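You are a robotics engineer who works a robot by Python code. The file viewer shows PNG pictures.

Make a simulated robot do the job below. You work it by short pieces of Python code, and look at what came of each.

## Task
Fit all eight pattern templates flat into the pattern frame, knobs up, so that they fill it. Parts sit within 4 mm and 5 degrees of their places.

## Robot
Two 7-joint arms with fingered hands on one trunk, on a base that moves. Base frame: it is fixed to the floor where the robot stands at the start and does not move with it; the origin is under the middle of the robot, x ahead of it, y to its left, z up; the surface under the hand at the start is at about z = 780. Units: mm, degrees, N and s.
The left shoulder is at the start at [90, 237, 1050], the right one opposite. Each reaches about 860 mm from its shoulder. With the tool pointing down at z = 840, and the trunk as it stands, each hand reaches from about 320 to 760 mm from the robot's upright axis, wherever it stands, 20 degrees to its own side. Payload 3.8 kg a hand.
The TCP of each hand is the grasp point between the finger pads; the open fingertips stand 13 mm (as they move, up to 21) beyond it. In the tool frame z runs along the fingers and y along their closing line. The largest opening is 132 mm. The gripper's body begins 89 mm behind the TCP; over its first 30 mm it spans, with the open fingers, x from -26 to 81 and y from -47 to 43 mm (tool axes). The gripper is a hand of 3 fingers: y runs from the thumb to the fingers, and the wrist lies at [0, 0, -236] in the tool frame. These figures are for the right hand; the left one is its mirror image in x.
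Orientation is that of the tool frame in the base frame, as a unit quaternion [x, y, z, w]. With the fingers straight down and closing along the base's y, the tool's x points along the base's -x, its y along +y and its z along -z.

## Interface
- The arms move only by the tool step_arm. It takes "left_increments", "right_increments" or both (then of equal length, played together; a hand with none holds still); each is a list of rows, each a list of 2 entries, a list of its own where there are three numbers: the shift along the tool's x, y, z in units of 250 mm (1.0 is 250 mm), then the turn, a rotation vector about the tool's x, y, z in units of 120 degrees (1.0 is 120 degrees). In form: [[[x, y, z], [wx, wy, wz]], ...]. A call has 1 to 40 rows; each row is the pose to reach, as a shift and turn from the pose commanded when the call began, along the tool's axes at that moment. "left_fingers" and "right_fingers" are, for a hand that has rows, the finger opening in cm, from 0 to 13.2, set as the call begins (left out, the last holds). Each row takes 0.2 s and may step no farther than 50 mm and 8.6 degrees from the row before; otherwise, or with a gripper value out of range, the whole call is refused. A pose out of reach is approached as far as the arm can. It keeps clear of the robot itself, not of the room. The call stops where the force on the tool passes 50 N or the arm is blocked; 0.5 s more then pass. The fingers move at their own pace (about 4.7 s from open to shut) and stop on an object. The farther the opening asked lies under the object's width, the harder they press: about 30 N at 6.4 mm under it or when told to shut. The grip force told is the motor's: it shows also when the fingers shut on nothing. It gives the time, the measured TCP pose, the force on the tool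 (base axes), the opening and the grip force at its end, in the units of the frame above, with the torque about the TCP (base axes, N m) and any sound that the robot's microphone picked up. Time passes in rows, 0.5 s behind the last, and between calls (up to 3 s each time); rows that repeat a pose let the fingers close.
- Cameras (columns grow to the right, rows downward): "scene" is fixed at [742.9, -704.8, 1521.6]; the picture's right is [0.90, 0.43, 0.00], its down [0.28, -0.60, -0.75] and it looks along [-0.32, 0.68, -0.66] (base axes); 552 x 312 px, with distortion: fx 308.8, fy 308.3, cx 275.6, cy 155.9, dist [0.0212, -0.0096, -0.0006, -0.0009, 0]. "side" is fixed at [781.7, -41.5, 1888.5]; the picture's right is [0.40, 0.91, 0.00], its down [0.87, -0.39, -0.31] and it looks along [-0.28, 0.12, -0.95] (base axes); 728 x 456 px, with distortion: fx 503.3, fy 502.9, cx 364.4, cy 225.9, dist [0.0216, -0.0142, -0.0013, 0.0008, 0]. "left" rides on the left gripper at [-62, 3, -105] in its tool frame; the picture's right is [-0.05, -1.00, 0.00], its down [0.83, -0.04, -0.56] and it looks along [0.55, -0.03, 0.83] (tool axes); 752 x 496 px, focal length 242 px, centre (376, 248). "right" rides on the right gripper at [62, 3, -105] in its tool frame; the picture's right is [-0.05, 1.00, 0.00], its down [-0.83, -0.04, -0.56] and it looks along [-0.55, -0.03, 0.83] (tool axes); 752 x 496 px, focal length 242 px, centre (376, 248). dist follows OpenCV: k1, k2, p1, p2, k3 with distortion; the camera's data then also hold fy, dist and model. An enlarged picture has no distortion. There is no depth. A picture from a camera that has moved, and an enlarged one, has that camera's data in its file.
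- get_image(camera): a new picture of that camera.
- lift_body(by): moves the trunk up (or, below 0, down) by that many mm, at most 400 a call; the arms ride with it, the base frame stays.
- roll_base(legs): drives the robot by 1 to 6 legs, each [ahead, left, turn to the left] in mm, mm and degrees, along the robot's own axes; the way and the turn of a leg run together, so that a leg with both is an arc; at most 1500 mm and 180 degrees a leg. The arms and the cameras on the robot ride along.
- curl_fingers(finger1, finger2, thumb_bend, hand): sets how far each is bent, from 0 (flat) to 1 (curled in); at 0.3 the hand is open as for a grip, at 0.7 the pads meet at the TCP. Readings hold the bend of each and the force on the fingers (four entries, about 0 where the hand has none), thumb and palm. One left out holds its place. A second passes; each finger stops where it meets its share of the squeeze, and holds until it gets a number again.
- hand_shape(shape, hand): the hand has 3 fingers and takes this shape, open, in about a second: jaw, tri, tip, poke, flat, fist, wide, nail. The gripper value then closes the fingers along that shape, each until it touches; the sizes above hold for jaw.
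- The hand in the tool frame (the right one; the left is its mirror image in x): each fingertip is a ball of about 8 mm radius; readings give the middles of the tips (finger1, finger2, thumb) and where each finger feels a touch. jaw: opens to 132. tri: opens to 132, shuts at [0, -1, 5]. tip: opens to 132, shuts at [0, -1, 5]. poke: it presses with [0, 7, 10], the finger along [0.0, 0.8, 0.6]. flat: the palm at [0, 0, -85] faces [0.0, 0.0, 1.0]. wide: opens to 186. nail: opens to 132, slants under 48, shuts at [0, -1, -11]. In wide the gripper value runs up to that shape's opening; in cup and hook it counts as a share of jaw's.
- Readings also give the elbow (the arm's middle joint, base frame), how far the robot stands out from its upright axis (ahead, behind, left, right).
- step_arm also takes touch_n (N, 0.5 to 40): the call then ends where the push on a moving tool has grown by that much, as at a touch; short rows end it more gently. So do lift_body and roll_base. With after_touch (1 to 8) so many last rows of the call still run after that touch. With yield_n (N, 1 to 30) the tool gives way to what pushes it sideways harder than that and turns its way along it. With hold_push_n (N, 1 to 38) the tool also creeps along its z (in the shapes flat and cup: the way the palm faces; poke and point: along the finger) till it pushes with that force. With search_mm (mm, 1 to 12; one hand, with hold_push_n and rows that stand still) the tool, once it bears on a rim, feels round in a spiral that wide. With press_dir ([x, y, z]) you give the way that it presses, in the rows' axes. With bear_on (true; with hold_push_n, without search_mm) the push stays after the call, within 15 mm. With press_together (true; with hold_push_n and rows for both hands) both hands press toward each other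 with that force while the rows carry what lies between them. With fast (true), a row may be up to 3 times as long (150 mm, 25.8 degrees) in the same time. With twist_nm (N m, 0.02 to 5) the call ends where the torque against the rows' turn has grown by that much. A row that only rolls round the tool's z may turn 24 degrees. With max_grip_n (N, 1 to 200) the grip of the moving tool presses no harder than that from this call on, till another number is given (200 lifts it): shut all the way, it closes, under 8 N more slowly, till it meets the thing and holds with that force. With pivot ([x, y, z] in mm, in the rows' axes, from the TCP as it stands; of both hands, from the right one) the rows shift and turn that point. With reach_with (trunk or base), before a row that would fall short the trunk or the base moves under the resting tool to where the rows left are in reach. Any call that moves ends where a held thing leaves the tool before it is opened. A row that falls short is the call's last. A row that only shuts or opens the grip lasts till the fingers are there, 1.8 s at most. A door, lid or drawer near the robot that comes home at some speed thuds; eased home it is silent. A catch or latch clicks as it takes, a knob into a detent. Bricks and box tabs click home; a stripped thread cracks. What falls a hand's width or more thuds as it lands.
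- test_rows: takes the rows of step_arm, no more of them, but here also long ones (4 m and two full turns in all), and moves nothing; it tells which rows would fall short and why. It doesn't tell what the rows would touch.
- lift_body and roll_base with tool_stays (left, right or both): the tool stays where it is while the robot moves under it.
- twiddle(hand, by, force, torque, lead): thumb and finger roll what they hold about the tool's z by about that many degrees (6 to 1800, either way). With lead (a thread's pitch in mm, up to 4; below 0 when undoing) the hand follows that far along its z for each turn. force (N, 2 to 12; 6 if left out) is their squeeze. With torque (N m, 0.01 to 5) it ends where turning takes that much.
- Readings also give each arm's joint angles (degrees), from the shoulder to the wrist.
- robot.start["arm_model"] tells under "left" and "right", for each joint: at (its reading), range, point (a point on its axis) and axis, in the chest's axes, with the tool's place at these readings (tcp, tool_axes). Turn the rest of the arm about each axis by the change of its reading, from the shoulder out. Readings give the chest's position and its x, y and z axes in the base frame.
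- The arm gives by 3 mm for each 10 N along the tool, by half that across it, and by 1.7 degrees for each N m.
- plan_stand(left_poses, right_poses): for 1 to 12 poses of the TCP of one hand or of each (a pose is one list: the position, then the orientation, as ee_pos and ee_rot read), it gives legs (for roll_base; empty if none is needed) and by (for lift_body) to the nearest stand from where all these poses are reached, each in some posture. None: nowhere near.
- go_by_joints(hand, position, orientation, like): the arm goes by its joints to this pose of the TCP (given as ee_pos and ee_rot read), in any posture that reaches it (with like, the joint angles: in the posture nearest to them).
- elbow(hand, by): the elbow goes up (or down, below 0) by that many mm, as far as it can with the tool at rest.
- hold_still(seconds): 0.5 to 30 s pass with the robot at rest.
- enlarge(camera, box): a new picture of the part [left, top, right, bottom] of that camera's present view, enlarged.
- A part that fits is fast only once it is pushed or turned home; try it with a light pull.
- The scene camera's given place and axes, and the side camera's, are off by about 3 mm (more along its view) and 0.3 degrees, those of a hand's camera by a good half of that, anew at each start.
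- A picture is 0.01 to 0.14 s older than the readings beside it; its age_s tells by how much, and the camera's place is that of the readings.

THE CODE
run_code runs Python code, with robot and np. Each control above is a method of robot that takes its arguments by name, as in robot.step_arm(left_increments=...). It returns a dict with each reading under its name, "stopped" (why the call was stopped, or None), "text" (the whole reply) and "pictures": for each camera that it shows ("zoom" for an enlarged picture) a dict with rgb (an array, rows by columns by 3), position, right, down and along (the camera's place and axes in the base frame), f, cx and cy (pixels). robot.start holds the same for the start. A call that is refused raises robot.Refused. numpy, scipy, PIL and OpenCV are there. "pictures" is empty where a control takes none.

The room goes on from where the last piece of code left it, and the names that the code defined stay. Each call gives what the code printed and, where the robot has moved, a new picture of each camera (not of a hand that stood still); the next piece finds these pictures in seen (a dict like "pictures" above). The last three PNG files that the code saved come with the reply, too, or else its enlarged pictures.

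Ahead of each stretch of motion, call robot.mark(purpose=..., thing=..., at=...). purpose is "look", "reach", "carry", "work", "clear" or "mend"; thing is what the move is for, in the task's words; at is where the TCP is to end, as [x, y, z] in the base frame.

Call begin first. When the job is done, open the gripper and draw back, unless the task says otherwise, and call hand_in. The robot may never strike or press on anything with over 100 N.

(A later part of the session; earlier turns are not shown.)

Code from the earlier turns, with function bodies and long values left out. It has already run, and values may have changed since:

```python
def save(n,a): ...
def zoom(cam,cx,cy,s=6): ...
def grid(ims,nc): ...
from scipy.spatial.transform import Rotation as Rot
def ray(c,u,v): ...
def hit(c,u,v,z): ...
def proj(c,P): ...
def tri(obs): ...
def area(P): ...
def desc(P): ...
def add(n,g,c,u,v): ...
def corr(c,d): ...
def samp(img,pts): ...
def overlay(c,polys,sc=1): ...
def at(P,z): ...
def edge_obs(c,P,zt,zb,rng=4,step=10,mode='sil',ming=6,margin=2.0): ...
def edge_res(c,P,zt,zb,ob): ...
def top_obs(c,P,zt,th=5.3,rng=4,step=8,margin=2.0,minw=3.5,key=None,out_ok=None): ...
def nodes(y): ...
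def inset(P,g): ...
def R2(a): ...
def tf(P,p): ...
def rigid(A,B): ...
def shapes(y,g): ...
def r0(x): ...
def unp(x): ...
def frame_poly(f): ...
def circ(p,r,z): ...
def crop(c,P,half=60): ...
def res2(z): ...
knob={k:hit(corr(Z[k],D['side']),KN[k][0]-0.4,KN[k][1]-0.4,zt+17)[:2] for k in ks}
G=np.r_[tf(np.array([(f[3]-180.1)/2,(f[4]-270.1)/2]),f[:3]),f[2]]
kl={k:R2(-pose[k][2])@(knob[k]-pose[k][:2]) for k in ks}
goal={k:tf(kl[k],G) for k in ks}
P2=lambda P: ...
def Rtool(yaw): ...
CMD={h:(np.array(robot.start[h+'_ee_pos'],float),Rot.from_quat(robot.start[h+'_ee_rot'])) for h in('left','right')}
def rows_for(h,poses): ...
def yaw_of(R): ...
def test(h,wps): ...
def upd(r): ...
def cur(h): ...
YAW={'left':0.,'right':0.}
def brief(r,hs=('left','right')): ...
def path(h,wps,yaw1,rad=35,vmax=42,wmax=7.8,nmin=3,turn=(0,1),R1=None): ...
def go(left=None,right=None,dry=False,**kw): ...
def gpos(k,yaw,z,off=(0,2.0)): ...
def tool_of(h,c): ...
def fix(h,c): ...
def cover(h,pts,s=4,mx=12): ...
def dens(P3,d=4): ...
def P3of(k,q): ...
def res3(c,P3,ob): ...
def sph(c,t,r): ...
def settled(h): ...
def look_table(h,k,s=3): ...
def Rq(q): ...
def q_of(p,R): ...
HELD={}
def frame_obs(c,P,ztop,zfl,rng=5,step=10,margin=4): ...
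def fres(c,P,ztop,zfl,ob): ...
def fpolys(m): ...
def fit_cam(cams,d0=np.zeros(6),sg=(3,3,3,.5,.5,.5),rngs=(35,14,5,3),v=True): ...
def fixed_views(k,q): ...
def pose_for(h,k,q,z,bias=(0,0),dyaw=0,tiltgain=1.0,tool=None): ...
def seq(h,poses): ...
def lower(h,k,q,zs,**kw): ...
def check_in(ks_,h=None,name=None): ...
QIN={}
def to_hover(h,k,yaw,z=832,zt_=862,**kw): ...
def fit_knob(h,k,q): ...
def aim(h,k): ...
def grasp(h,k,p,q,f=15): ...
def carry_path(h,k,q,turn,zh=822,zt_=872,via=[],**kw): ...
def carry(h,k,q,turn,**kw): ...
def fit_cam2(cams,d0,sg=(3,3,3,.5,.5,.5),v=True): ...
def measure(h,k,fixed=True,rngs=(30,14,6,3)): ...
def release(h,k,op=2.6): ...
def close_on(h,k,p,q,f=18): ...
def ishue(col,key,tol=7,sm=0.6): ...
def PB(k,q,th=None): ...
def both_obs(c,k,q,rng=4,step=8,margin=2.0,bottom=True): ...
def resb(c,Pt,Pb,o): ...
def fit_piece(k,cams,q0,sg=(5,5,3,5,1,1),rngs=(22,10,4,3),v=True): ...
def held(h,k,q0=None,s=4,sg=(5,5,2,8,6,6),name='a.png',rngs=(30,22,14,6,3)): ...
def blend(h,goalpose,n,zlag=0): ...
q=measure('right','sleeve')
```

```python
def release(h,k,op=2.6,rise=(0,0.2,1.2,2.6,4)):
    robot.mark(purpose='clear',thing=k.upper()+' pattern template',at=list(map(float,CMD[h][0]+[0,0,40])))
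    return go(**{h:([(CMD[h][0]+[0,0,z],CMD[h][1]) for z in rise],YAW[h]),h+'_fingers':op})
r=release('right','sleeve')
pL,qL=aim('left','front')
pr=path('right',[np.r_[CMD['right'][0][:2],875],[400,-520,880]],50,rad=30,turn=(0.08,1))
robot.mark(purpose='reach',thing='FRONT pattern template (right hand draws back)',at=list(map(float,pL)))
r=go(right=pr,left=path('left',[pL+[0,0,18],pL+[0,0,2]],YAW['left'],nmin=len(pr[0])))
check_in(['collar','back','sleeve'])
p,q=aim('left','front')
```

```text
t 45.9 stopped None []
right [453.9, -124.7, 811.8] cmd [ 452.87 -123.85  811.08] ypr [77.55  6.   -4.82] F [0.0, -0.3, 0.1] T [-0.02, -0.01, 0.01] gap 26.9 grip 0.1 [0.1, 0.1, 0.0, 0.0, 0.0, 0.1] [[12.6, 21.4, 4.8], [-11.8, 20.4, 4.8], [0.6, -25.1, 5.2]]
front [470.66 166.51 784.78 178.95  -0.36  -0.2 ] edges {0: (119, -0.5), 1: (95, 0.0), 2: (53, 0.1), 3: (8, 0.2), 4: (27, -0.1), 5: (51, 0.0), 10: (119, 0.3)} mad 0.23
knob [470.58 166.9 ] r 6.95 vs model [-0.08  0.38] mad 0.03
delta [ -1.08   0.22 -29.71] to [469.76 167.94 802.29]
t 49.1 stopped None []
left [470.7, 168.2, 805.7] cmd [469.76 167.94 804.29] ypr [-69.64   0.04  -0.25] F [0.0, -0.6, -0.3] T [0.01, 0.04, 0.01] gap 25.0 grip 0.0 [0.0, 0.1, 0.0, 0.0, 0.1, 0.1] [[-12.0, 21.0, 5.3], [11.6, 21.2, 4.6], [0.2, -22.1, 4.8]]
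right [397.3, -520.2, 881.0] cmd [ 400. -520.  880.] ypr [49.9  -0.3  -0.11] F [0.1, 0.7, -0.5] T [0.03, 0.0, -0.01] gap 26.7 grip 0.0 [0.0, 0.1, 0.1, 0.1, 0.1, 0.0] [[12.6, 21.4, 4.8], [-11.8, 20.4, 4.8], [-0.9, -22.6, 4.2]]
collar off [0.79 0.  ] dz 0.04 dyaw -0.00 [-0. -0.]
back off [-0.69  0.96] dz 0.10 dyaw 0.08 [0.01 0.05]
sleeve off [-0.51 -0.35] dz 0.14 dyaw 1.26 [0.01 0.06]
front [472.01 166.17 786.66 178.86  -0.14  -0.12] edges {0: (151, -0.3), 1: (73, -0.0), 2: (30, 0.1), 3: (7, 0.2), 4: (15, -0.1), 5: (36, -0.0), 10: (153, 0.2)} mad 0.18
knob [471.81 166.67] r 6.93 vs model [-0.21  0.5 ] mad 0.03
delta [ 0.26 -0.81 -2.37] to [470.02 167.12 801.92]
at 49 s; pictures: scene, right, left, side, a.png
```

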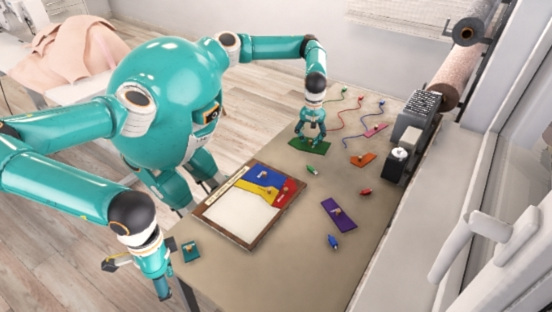

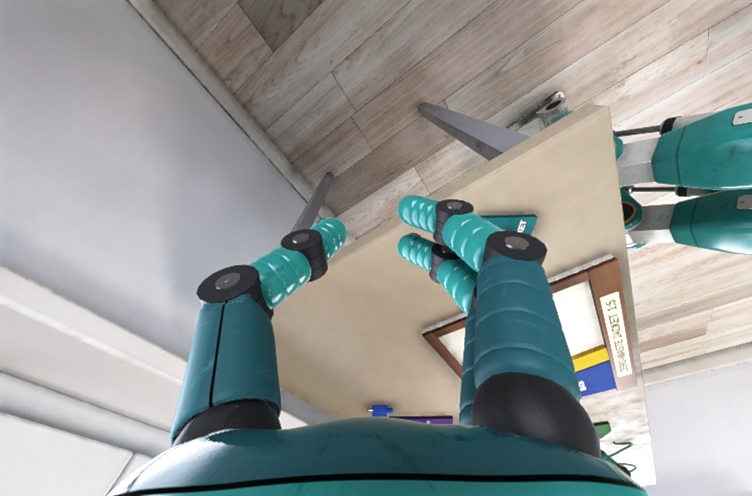

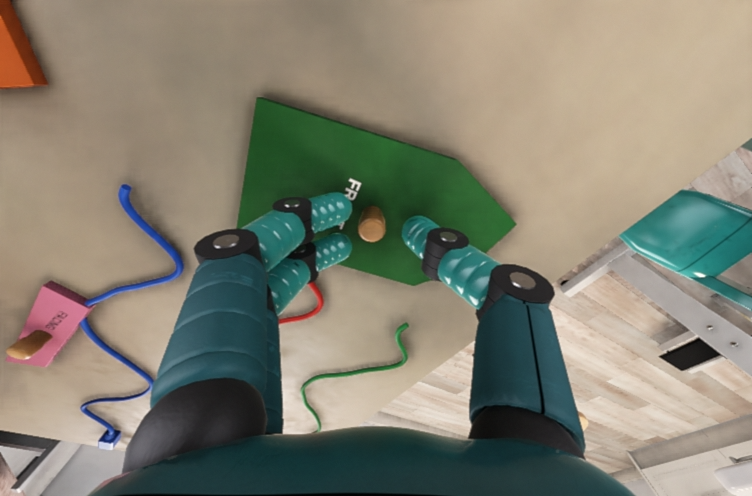

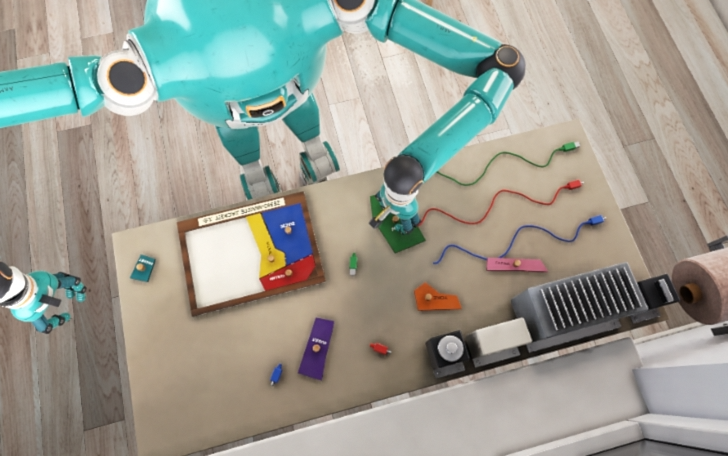

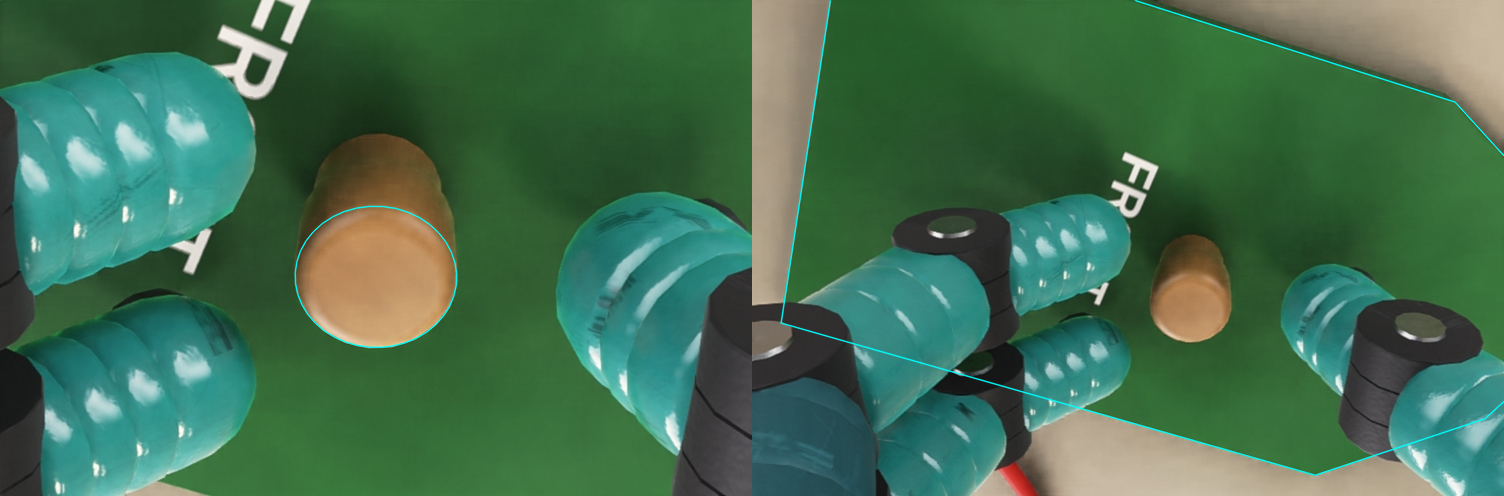

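```python
q,ok=close_on('left','front',p,q,f=15); print(ok)
go(left=carry_path('left','front',q,172,zh=826),dry=True)
print(test('left',[([*goal['front'],870],102),([*goal['front'],808],102),([*knob['yoke'],870],90),([*knob['yoke'],802],90),([*goal['yoke'],870],103),([*goal['yoke'],808],103),([*knob['facing'],870],90),([*knob['facing'],802],90),([*goal['facing'],870],21),([*goal['facing'],808],21)]))
```

```text
t 50.4 stopped None []
left [469.8, 167.4, 803.2] cmd [470.02 167.12 801.92] ypr [-69.64   0.04  -0.25] F [-0.9, 0.7, -0.4] T [-0.01, 0.0, -0.01] gap 3.4 grip 15.0 [1.5, 1.8, 0.1, 0.0, 2.8, 0.1] [[-11.7, 9.0, 4.8], [12.0, 9.9, 5.7], [0.5, -11.2, 4.6]]
[[-5.4, 7.2, 6.6], [6.5, 6.9, 5.5], [0.6, -3.5, 4.2]]
front [472.28 167.05 786.03 178.89  -0.04  -0.09] edges {0: (124, -0.2), 1: (80, 0.0), 2: (51, 0.0), 3: (7, 0.1), 4: (38, -0.0), 5: (72, -0.0), 10: (124, 0.2)} mad 0.15
in hand [ 0.37  2.32 18.61] [-111.4     0.21    0.2 ]
False
NOT MOVED 27 every row is in reach
left fingertips at the last pose, as now bent (base frame): [[381.0, -174.0, 823.0], [386.0, -198.0, 822.0], [404.0, -181.0, 824.0]]
(18, 'every row is in reach\nleft fingertips at the last pose, as now bent (base frame): [[383.0, -227.0, 806.0], [360.0, -235.0, 805.0], [379.0, -250.0, 807.0]]')
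at 50 s; pictures: scene, left, side, a.png
```

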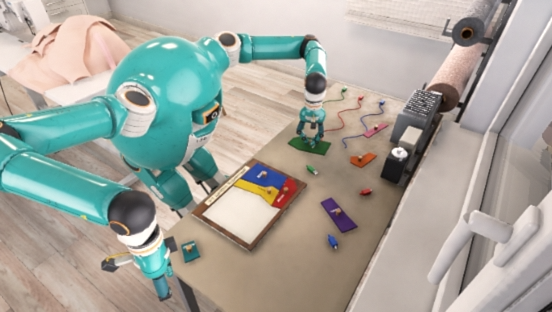

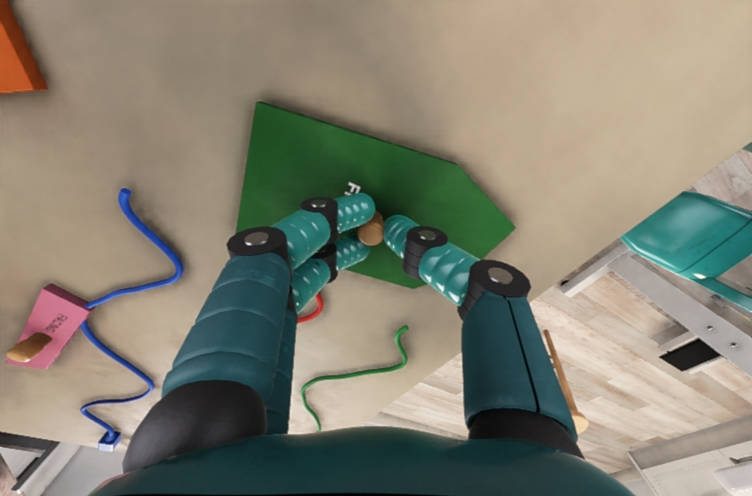

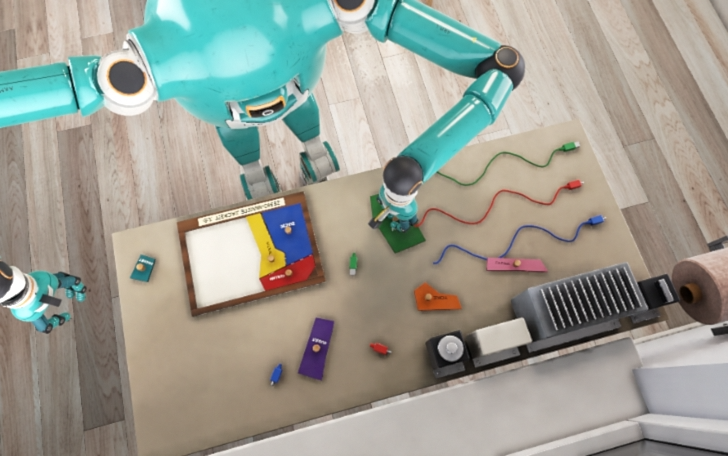

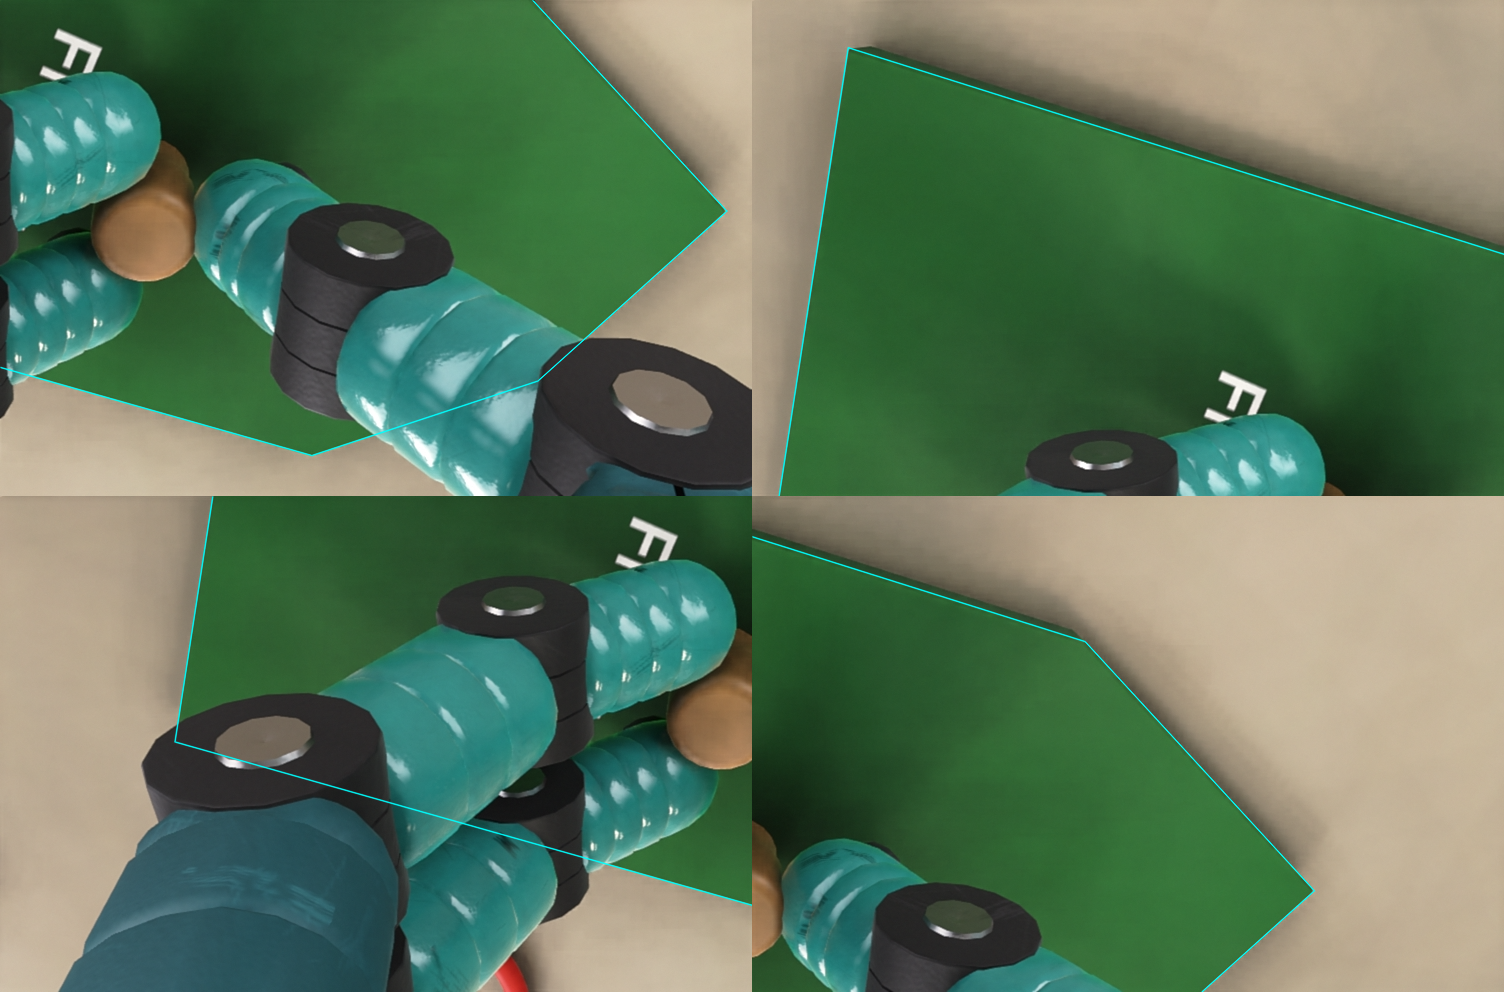

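```python
robot.mark(purpose='carry',thing='FRONT pattern template',at=[*map(float,goal['front']),809.])
r=go(left=([(CMD['left'][0]+[0,0,z],CMD['left'][1]) for z in(2,7,14)],YAW['left']),left_fingers=0)
c,cams,q=held('left','front'); save('b.png',zoom('scene',320,140,5)['rgb'])
```

```text
t 51.3 stopped None []
left [469.3, 167.4, 815.8] cmd [470.02 167.12 815.92] ypr [-69.64   0.04  -0.25] F [-0.2, -0.1, -0.7] T [-0.01, -0.01, -0.01] gap 3.7 grip 15.1 [7.9, 10.2, 0.1, 0.0, 11.7, 0.0] [[-12.2, 6.1, 2.3], [11.5, 10.3, 4.5], [-0.2, -8.7, 3.6]]
front [473.43 168.61 797.19 179.91  -3.48   1.52] edges {0: (122, -0.3), 1: (80, 0.0), 2: (49, -0.0), 3: (4, -0.0), 4: (21, -0.0), 10: (139, 0.1)} mad 0.10
in hand [ 0.04  3.73 17.25] [-110.34   -2.55   -2.48]
at 51 s; pictures: scene, left, side, a.png, b.png
```

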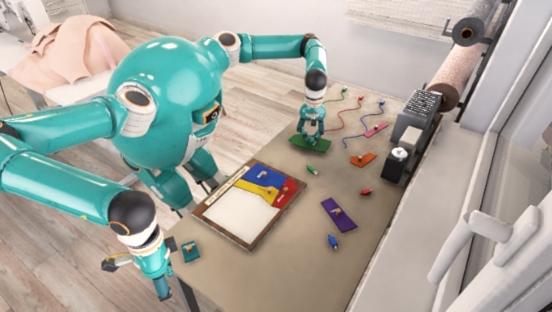

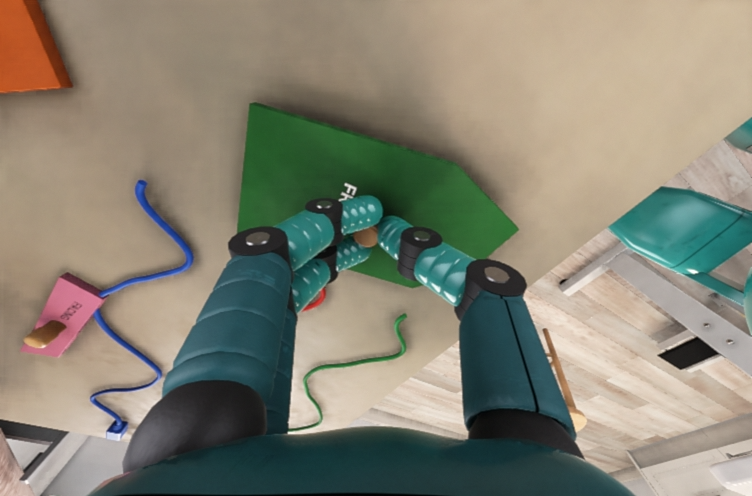

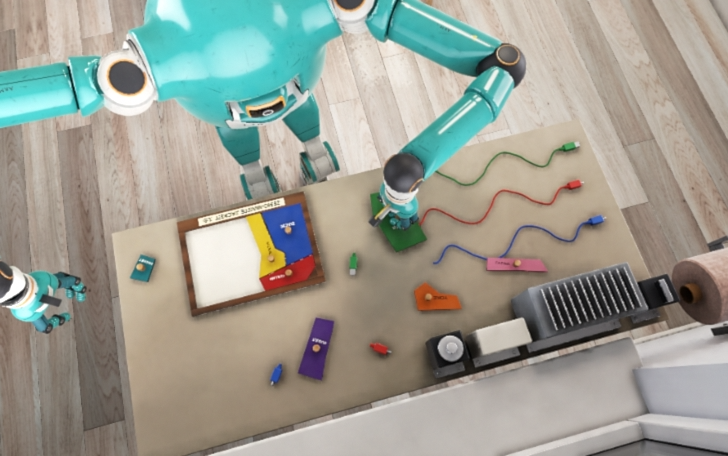

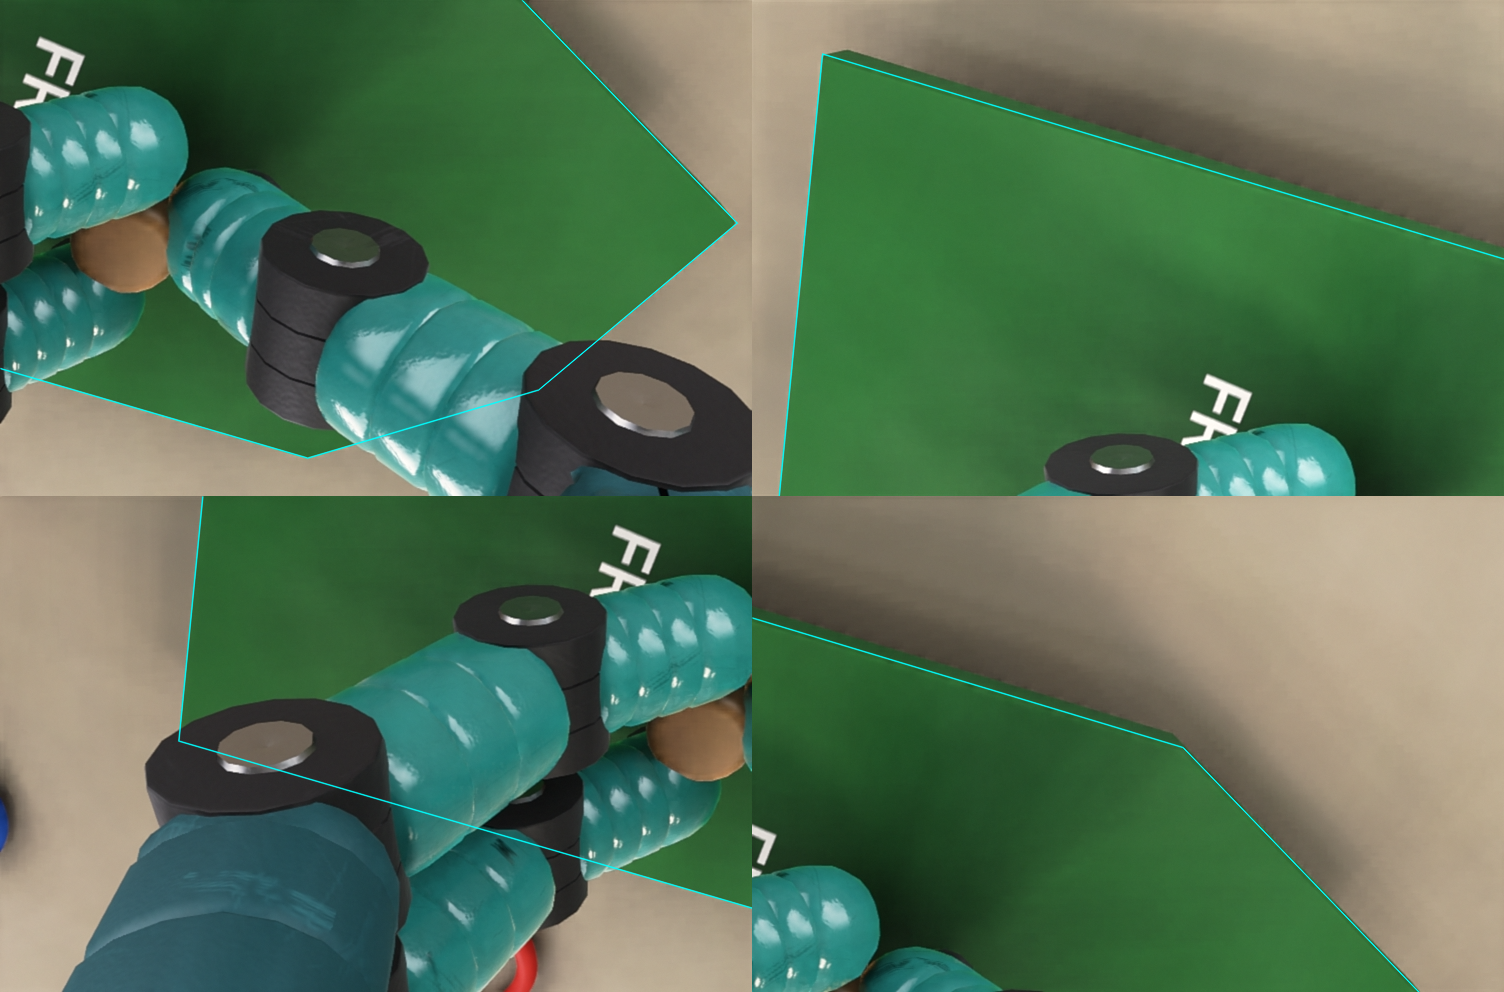

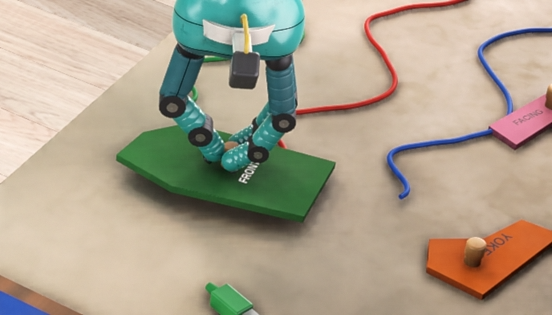

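```python
def carry_path(h,k,q,turn,zh=806,zt_=872,via=[],bias=(0,0),level=0.0,**kw):
    dy=turn+((G[2]-q[3])-turn+180)%360-180; y1=YAW[h]+dy
    R1=Rtool(y1); qq=q_of(np.zeros(3),R1*HELD[h][1]); R1=Rot.from_rotvec(-level*np.radians([qq[4],qq[5],0]))*R1
    p=np.r_[tf(kl[k]+bias,G),zh+1]-R1.apply(HELD[h][0])
    return path(h,[np.r_[CMD[h][0][:2],zt_]]+via+[np.r_[p[:2],zt_],p],y1,turn=(0.06,0.92),rad=25,R1=R1,**kw)
r=carry('left','front',q,172,zh=803,bias=(-0.2,-3.2),level=1.0)
if r: q=measure('left','front')
```

```text
t 57.1 stopped None []
left [395.0, -183.6, 823.1] cmd [ 392.67 -184.93  821.05] ypr [101.34   1.88  -3.2 ] F [-0.1, 0.3, 0.3] T [0.01, 0.02, 0.02] gap 3.7 grip 14.8 [7.7, 10.2, 0.0, 0.1, 11.5, 0.0] [[-12.2, 6.1, 2.3], [11.5, 10.3, 4.5], [-0.2, -8.7, 3.6]]
front [ 392.4  -185.88  805.43   -9.17    0.33   -0.47] edges {0: (138, -0.0), 1: (80, 0.0), 2: (52, -0.0), 3: (5, 0.1), 4: (21, -0.0), 10: (138, 0.0)} mad 0.06
in hand [-0.08  3.79 17.26] [-110.33   -2.99   -2.87]
cam [-2.65 -0.38 -0.07  0.11  0.17  0.08] [(105, 0.1), (67, -0.3), (0, None), (0, None), (0, None), (116, 0.2), (0, None), (230, 0.0), (105, -0.1), (250, 0.1), (162, 0.1), (362, 0.1)] mad 0.12
front [ 389.44 -186.05  805.15   -9.09    0.41   -0.34] edges {0: (145, -0.0), 1: (90, 0.0), 2: (102, 0.1), 3: (15, 0.2), 4: (29, 0.2), 5: (11, -0.3), 10: (136, 0.1), 12: (26, 0.4), 13: (10, 0.6), 14: (8, 0.4)} mad 0.12
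>> off (u,v) [ 0.73 -2.53] dz 15.60 dyaw -0.12 tilt [ 0.41 -0.34] corner dz [16.09 15.52 14.91 15.52 15.88 16.21]
at 57 s; pictures: scene, left, side, a.png
```

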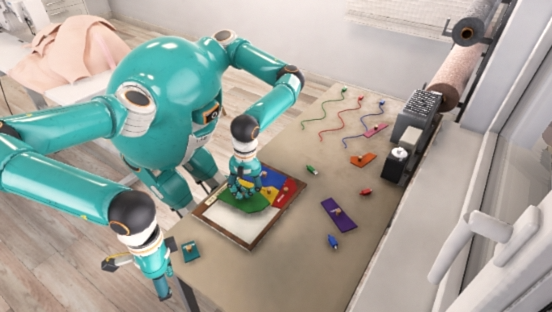

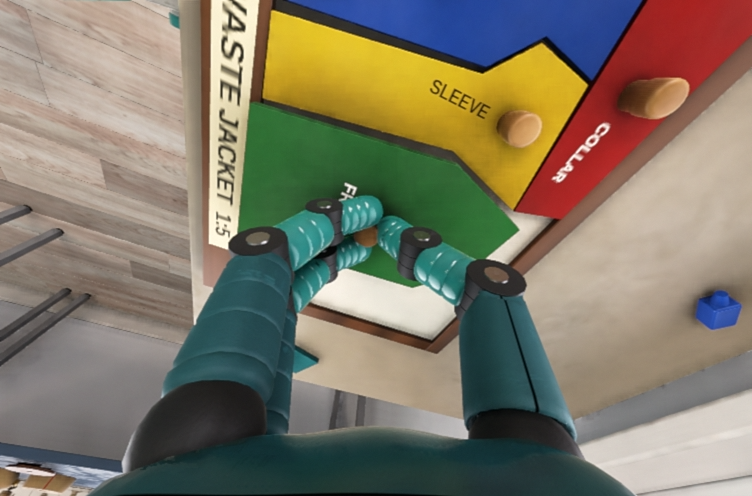

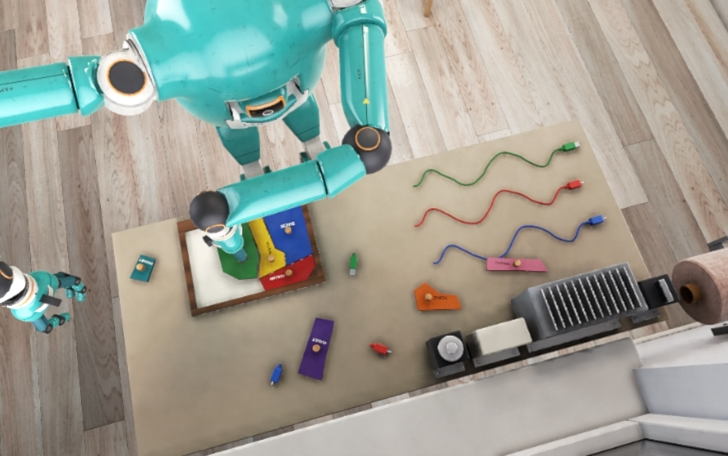

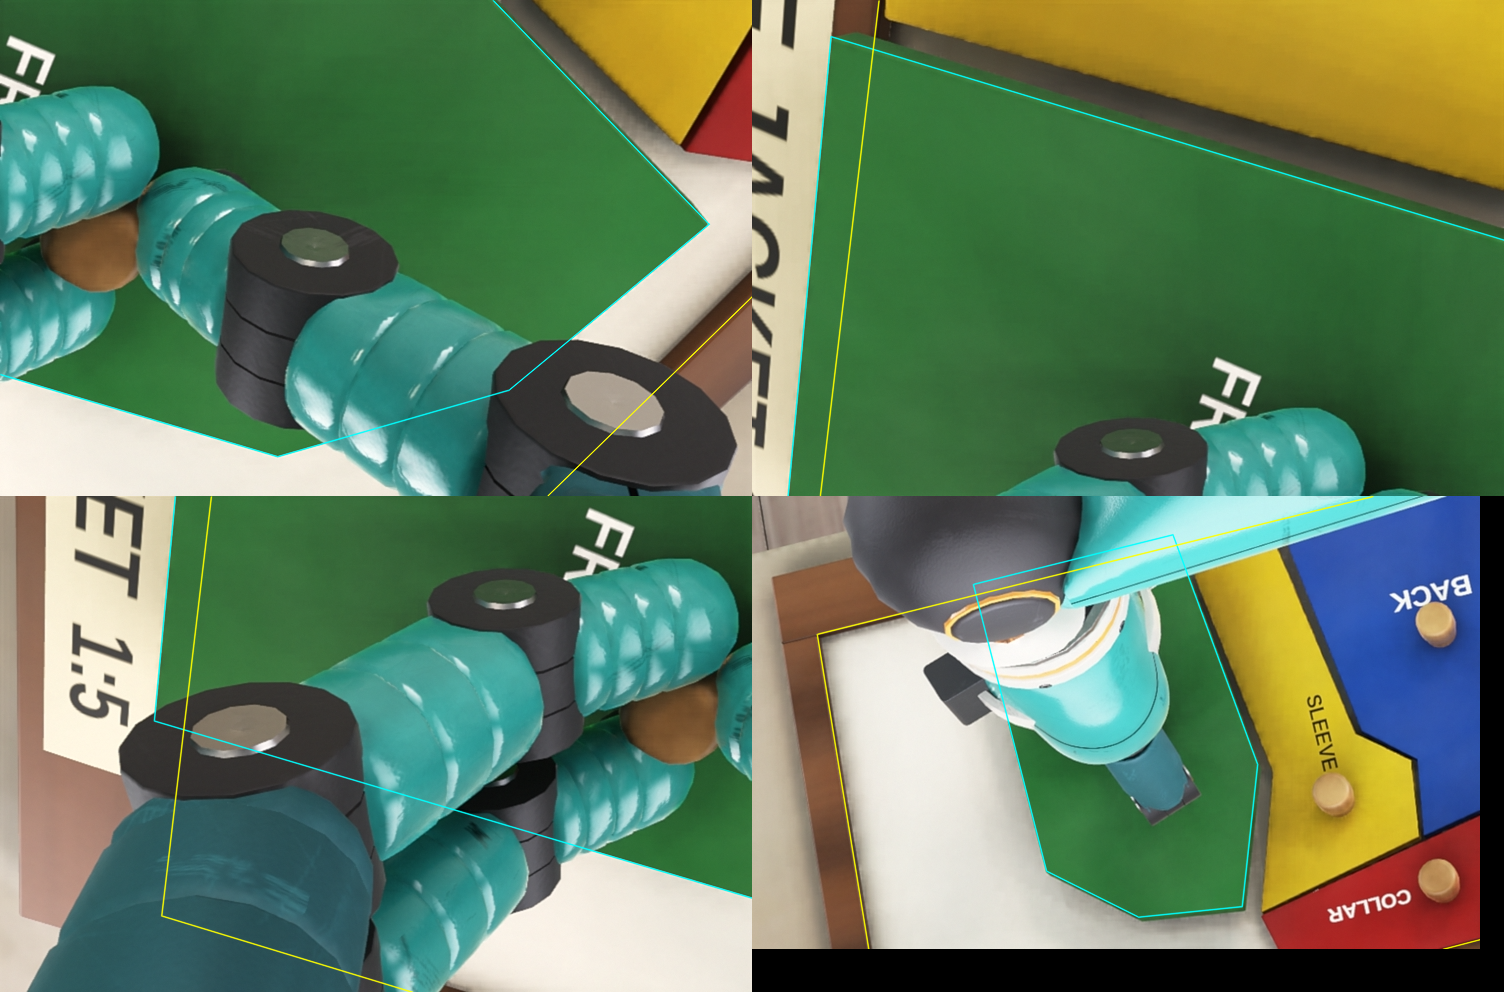

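```python
def lower2(h,k,q,lst,**kw): return seq(h,[pose_for(h,k,q,z,bias=(u,v),**kw) for u,v,z in lst])
r=go(left=lower2('left','front',q,[(0.6,-3.4,802),(0.6,-3.7,798),(0.6,-3.7,794.5),(0.6,-3.7,792),(0.4,-2.8,790.8),(0,-1,790.4),(-0.3,0.5,790.2),(-0.4,1.1,789.8),(-0.4,1.1,789.4)]),touch_n=3)
q=measure('left','front')
```

```text
t 59.5 stopped stopped in row 9 (left hand): the force on the tool changed by as much as was asked; the commanded pose now lies on the row's line, as far along as the tool got []
left [394.5, -182.4, 808.6] cmd [ 394.5 -182.4  808.6] ypr [101.78   2.55  -3.69] F [0.2, 0.0, 1.2] T [-0.02, -0.06, 0.0] gap 3.7 grip 14.8 [7.9, 10.7, 0.0, 0.0, 11.9, 0.0] [[-12.0, 5.2, 2.9], [11.5, 10.3, 4.5], [-0.2, -8.7, 3.6]]
front [ 391.1  -184.11  791.12   -8.79   -0.02   -0.06] edges {0: (105, -0.0), 1: (81, -0.0), 2: (52, -0.0), 3: (5, -0.0), 4: (20, 0.0)} mad 0.05
in hand [-0.03  3.78 17.19] [-110.33   -3.31   -2.8 ]
cam [-2.26 -0.43 -1.18  0.07  0.16  0.  ] [(67, 0.2), (69, -0.4), (0, None), (0, None), (0, None), (122, 0.1), (0, None), (181, 0.0), (61, -0.3), (202, 0.0), (189, 0.2), (301, 0.4)] mad 0.20
front [ 388.52 -184.4   789.82   -8.79    0.05    0.11] edges {0: (108, 0.0), 1: (91, 0.0), 2: (113, 0.1), 3: (14, 0.5), 4: (28, 0.1), 5: (11, 0.2)} mad 0.08
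>> off (u,v) [-0.44 -1.05] dz 0.27 dyaw 0.17 tilt [0.05 0.11] corner dz [0.24 0.43 0.39 0.15 0.11 0.12]
at 60 s; pictures: scene, left, side, a.png
```

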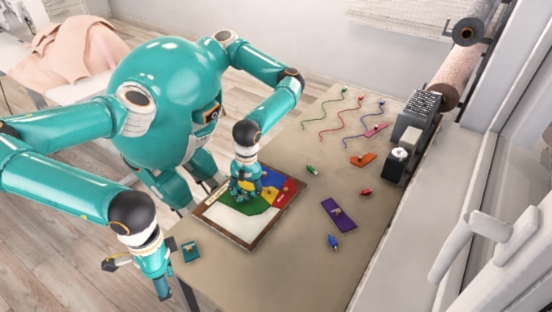

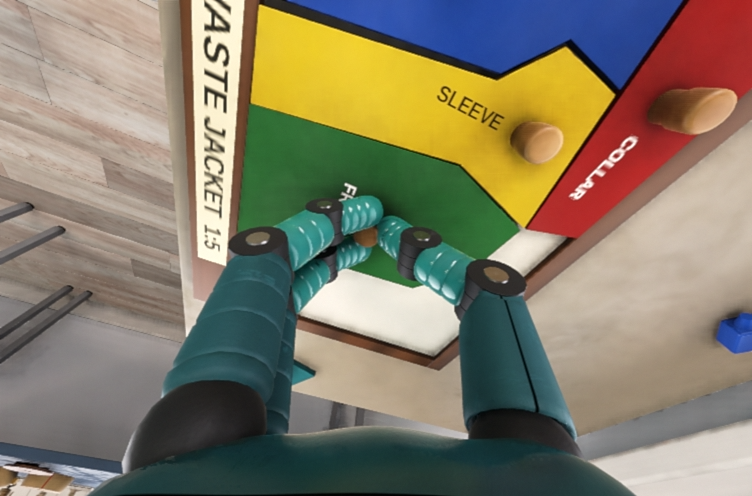

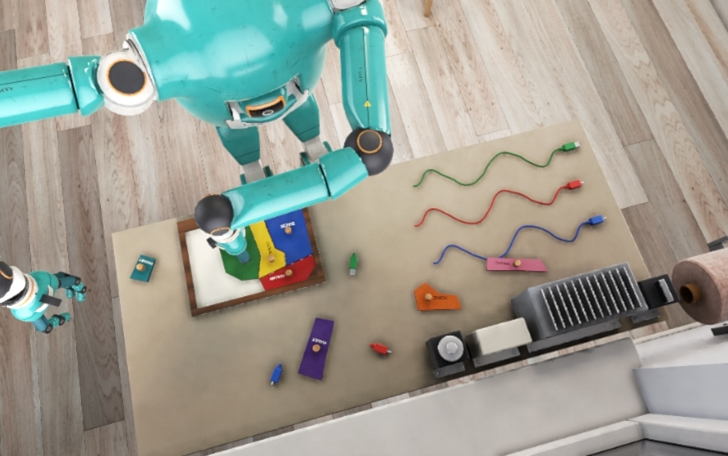

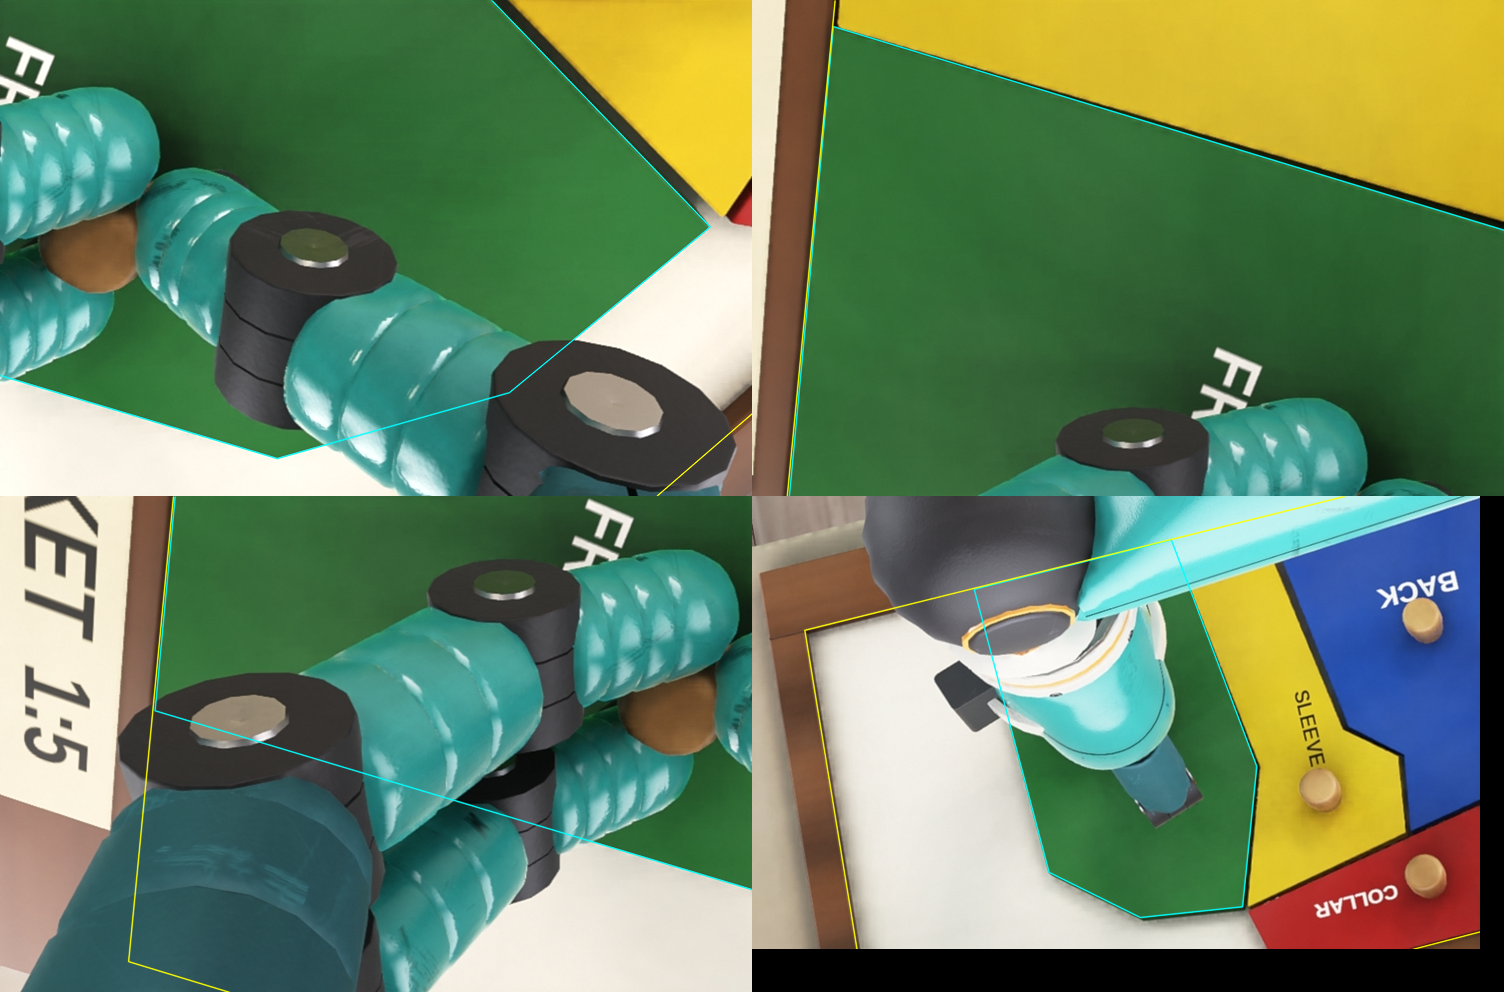

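```python
r=go(left=lower2('left','front',q,[(-0.4,0.3,790.1),(-0.4,1.4,790.0)],tiltgain=0))
check_in(['sleeve','back','collar'])
q=measure('left','front')
```

```text
t 60.2 stopped None []
left [395.1, -180.4, 809.7] cmd [ 394.92 -180.    808.78] ypr [101.78   2.55  -3.69] F [0.1, -0.5, -0.3] T [-0.02, 0.05, -0.01] gap 3.7 grip 14.9 [7.9, 10.7, 0.0, 0.0, 11.5, 0.0] [[-12.0, 5.2, 2.9], [11.5, 10.3, 4.5], [-0.2, -8.7, 3.6]]
sleeve off [-0.37  0.56] dz 0.09 dyaw 0.20 [0.   0.02]
back off [-0.36 -0.3 ] dz 0.05 dyaw 0.13 [ 0. -0.]
collar off [0.78 0.01] dz 0.05 dyaw 0.02 [ 0. -0.]
front [ 392.19 -182.85  790.96   -8.89   -0.11   -0.08] edges {1: (80, -0.0), 2: (51, -0.0), 3: (5, 0.0), 4: (20, 0.0)} mad 0.03
in hand [-0.05  3.87 17.27] [-110.39   -3.37   -2.81]
cam [-3.14  0.25 -0.91  0.17  0.15  0.05] [(62, 0.1), (65, -0.3), (0, None), (0, None), (0, None), (108, 0.2), (0, None), (180, 0.0), (63, -0.3), (207, -0.1), (46, -0.0), (367, 0.1)] mad 0.13
front [ 388.81 -182.45  789.79   -8.92    0.3     0.17] edges {0: (7, -0.0), 1: (91, 0.0), 2: (112, -0.0), 3: (14, -0.0), 4: (28, 0.1), 5: (11, 0.2)} mad 0.11
>> off (u,v) [-0.45  0.93] dz 0.24 dyaw 0.04 tilt [0.3  0.17] corner dz [ 0.35  0.64  0.29 -0.11 -0.07  0.09]
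at 60 s; pictures: scene, side, a.png
```

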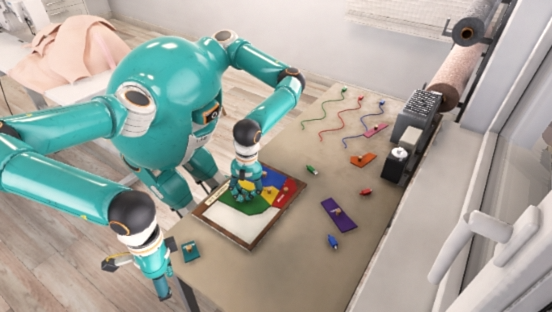

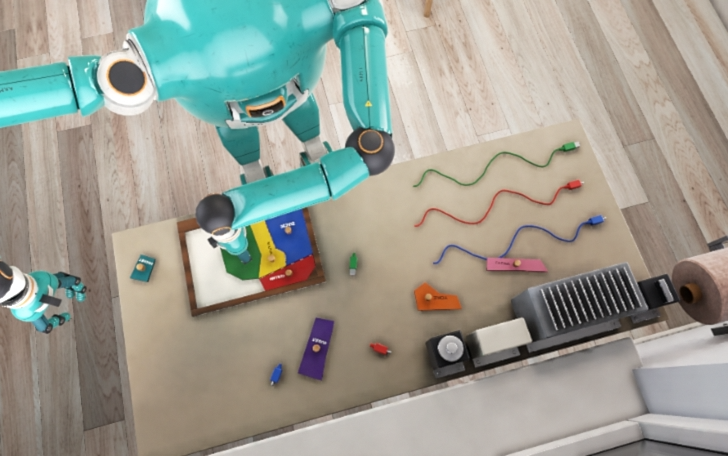

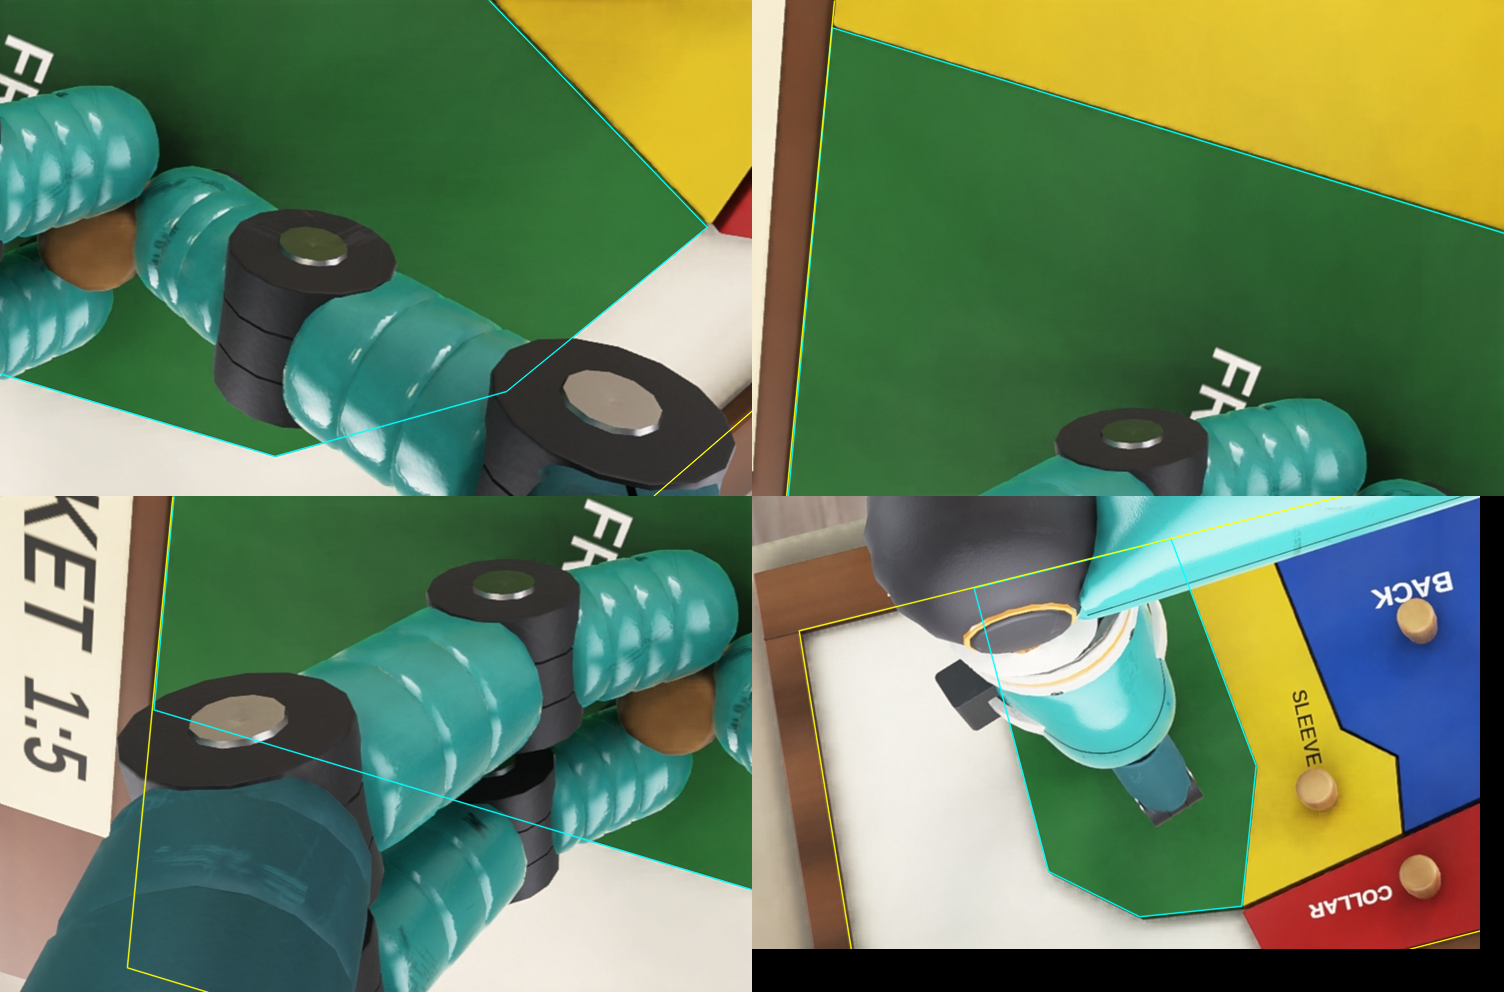

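```python
r=release('left','front',rise=(0,0.1,0.8,2,3.5))
pl=to_hover('left','yoke',90,z=828)
robot.mark(purpose='reach',thing='YOKE pattern template',at=[*map(float,pl[0][-1][0][:2]),802.])
r=go(left=pl)
QIN['back'][:2]=tf(kl['back']+[-0.5,0.9],G)
check_in(['collar','back','sleeve','front'])
p,q=aim('left','yoke')
```

```text
t 62.1 stopped None []
left [394.1, -179.5, 811.4] cmd [ 394.92 -180.    812.28] ypr [101.62   2.65  -3.61] F [0.8, 0.0, -0.3] T [0.01, 0.01, 0.01] gap 27.6 grip 0.1 [0.1, 0.0, 0.0, 0.0, 0.1, 0.0] [[-12.4, 20.9, 5.0], [12.1, 21.1, 4.7], [0.3, -22.0, 5.1]]
t 65.5 stopped None []
left [666.6, 157.2, 830.2] cmd [665.76 157.69 828.  ] ypr [89.84  0.08  0.24] F [0.6, 0.2, 0.6] T [0.02, -0.01, -0.01] gap 27.6 grip 0.0 [0.0, 0.1, 0.0, 0.1, 0.0, 0.1] [[-12.4, 20.9, 5.0], [12.1, 21.1, 4.7], [0.3, -22.0, 5.1]]
collar off [ 0.77 -0.01] dz 0.04 dyaw 0.02 [ 0. -0.]
back off [-0.14 -0.01] dz 1.29 dyaw 0.09 [0.01 0.02]
sleeve off [-0.42  0.81] dz 0.12 dyaw 0.21 [0.01 0.06]
front off [0.18 1.04] dz 0.26 dyaw 0.01 [0.01 0.02]
yoke [665.64 155.43 784.94 -22.09  -0.06   0.24] edges {0: (21, 0.1), 1: (58, -0.1), 2: (19, 0.2), 3: (20, 0.0), 4: (19, -0.2), 5: (4, -0.2), 13: (20, -0.2), 14: (22, 0.0)} mad 0.14
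knob [665.39 155.48] r 6.95 vs model [-0.26  0.04] mad 0.03
delta [ -0.93  -0.79 -26.25] to [664.83 156.9  801.75]
at 66 s; pictures: scene, left, side, a.png
```

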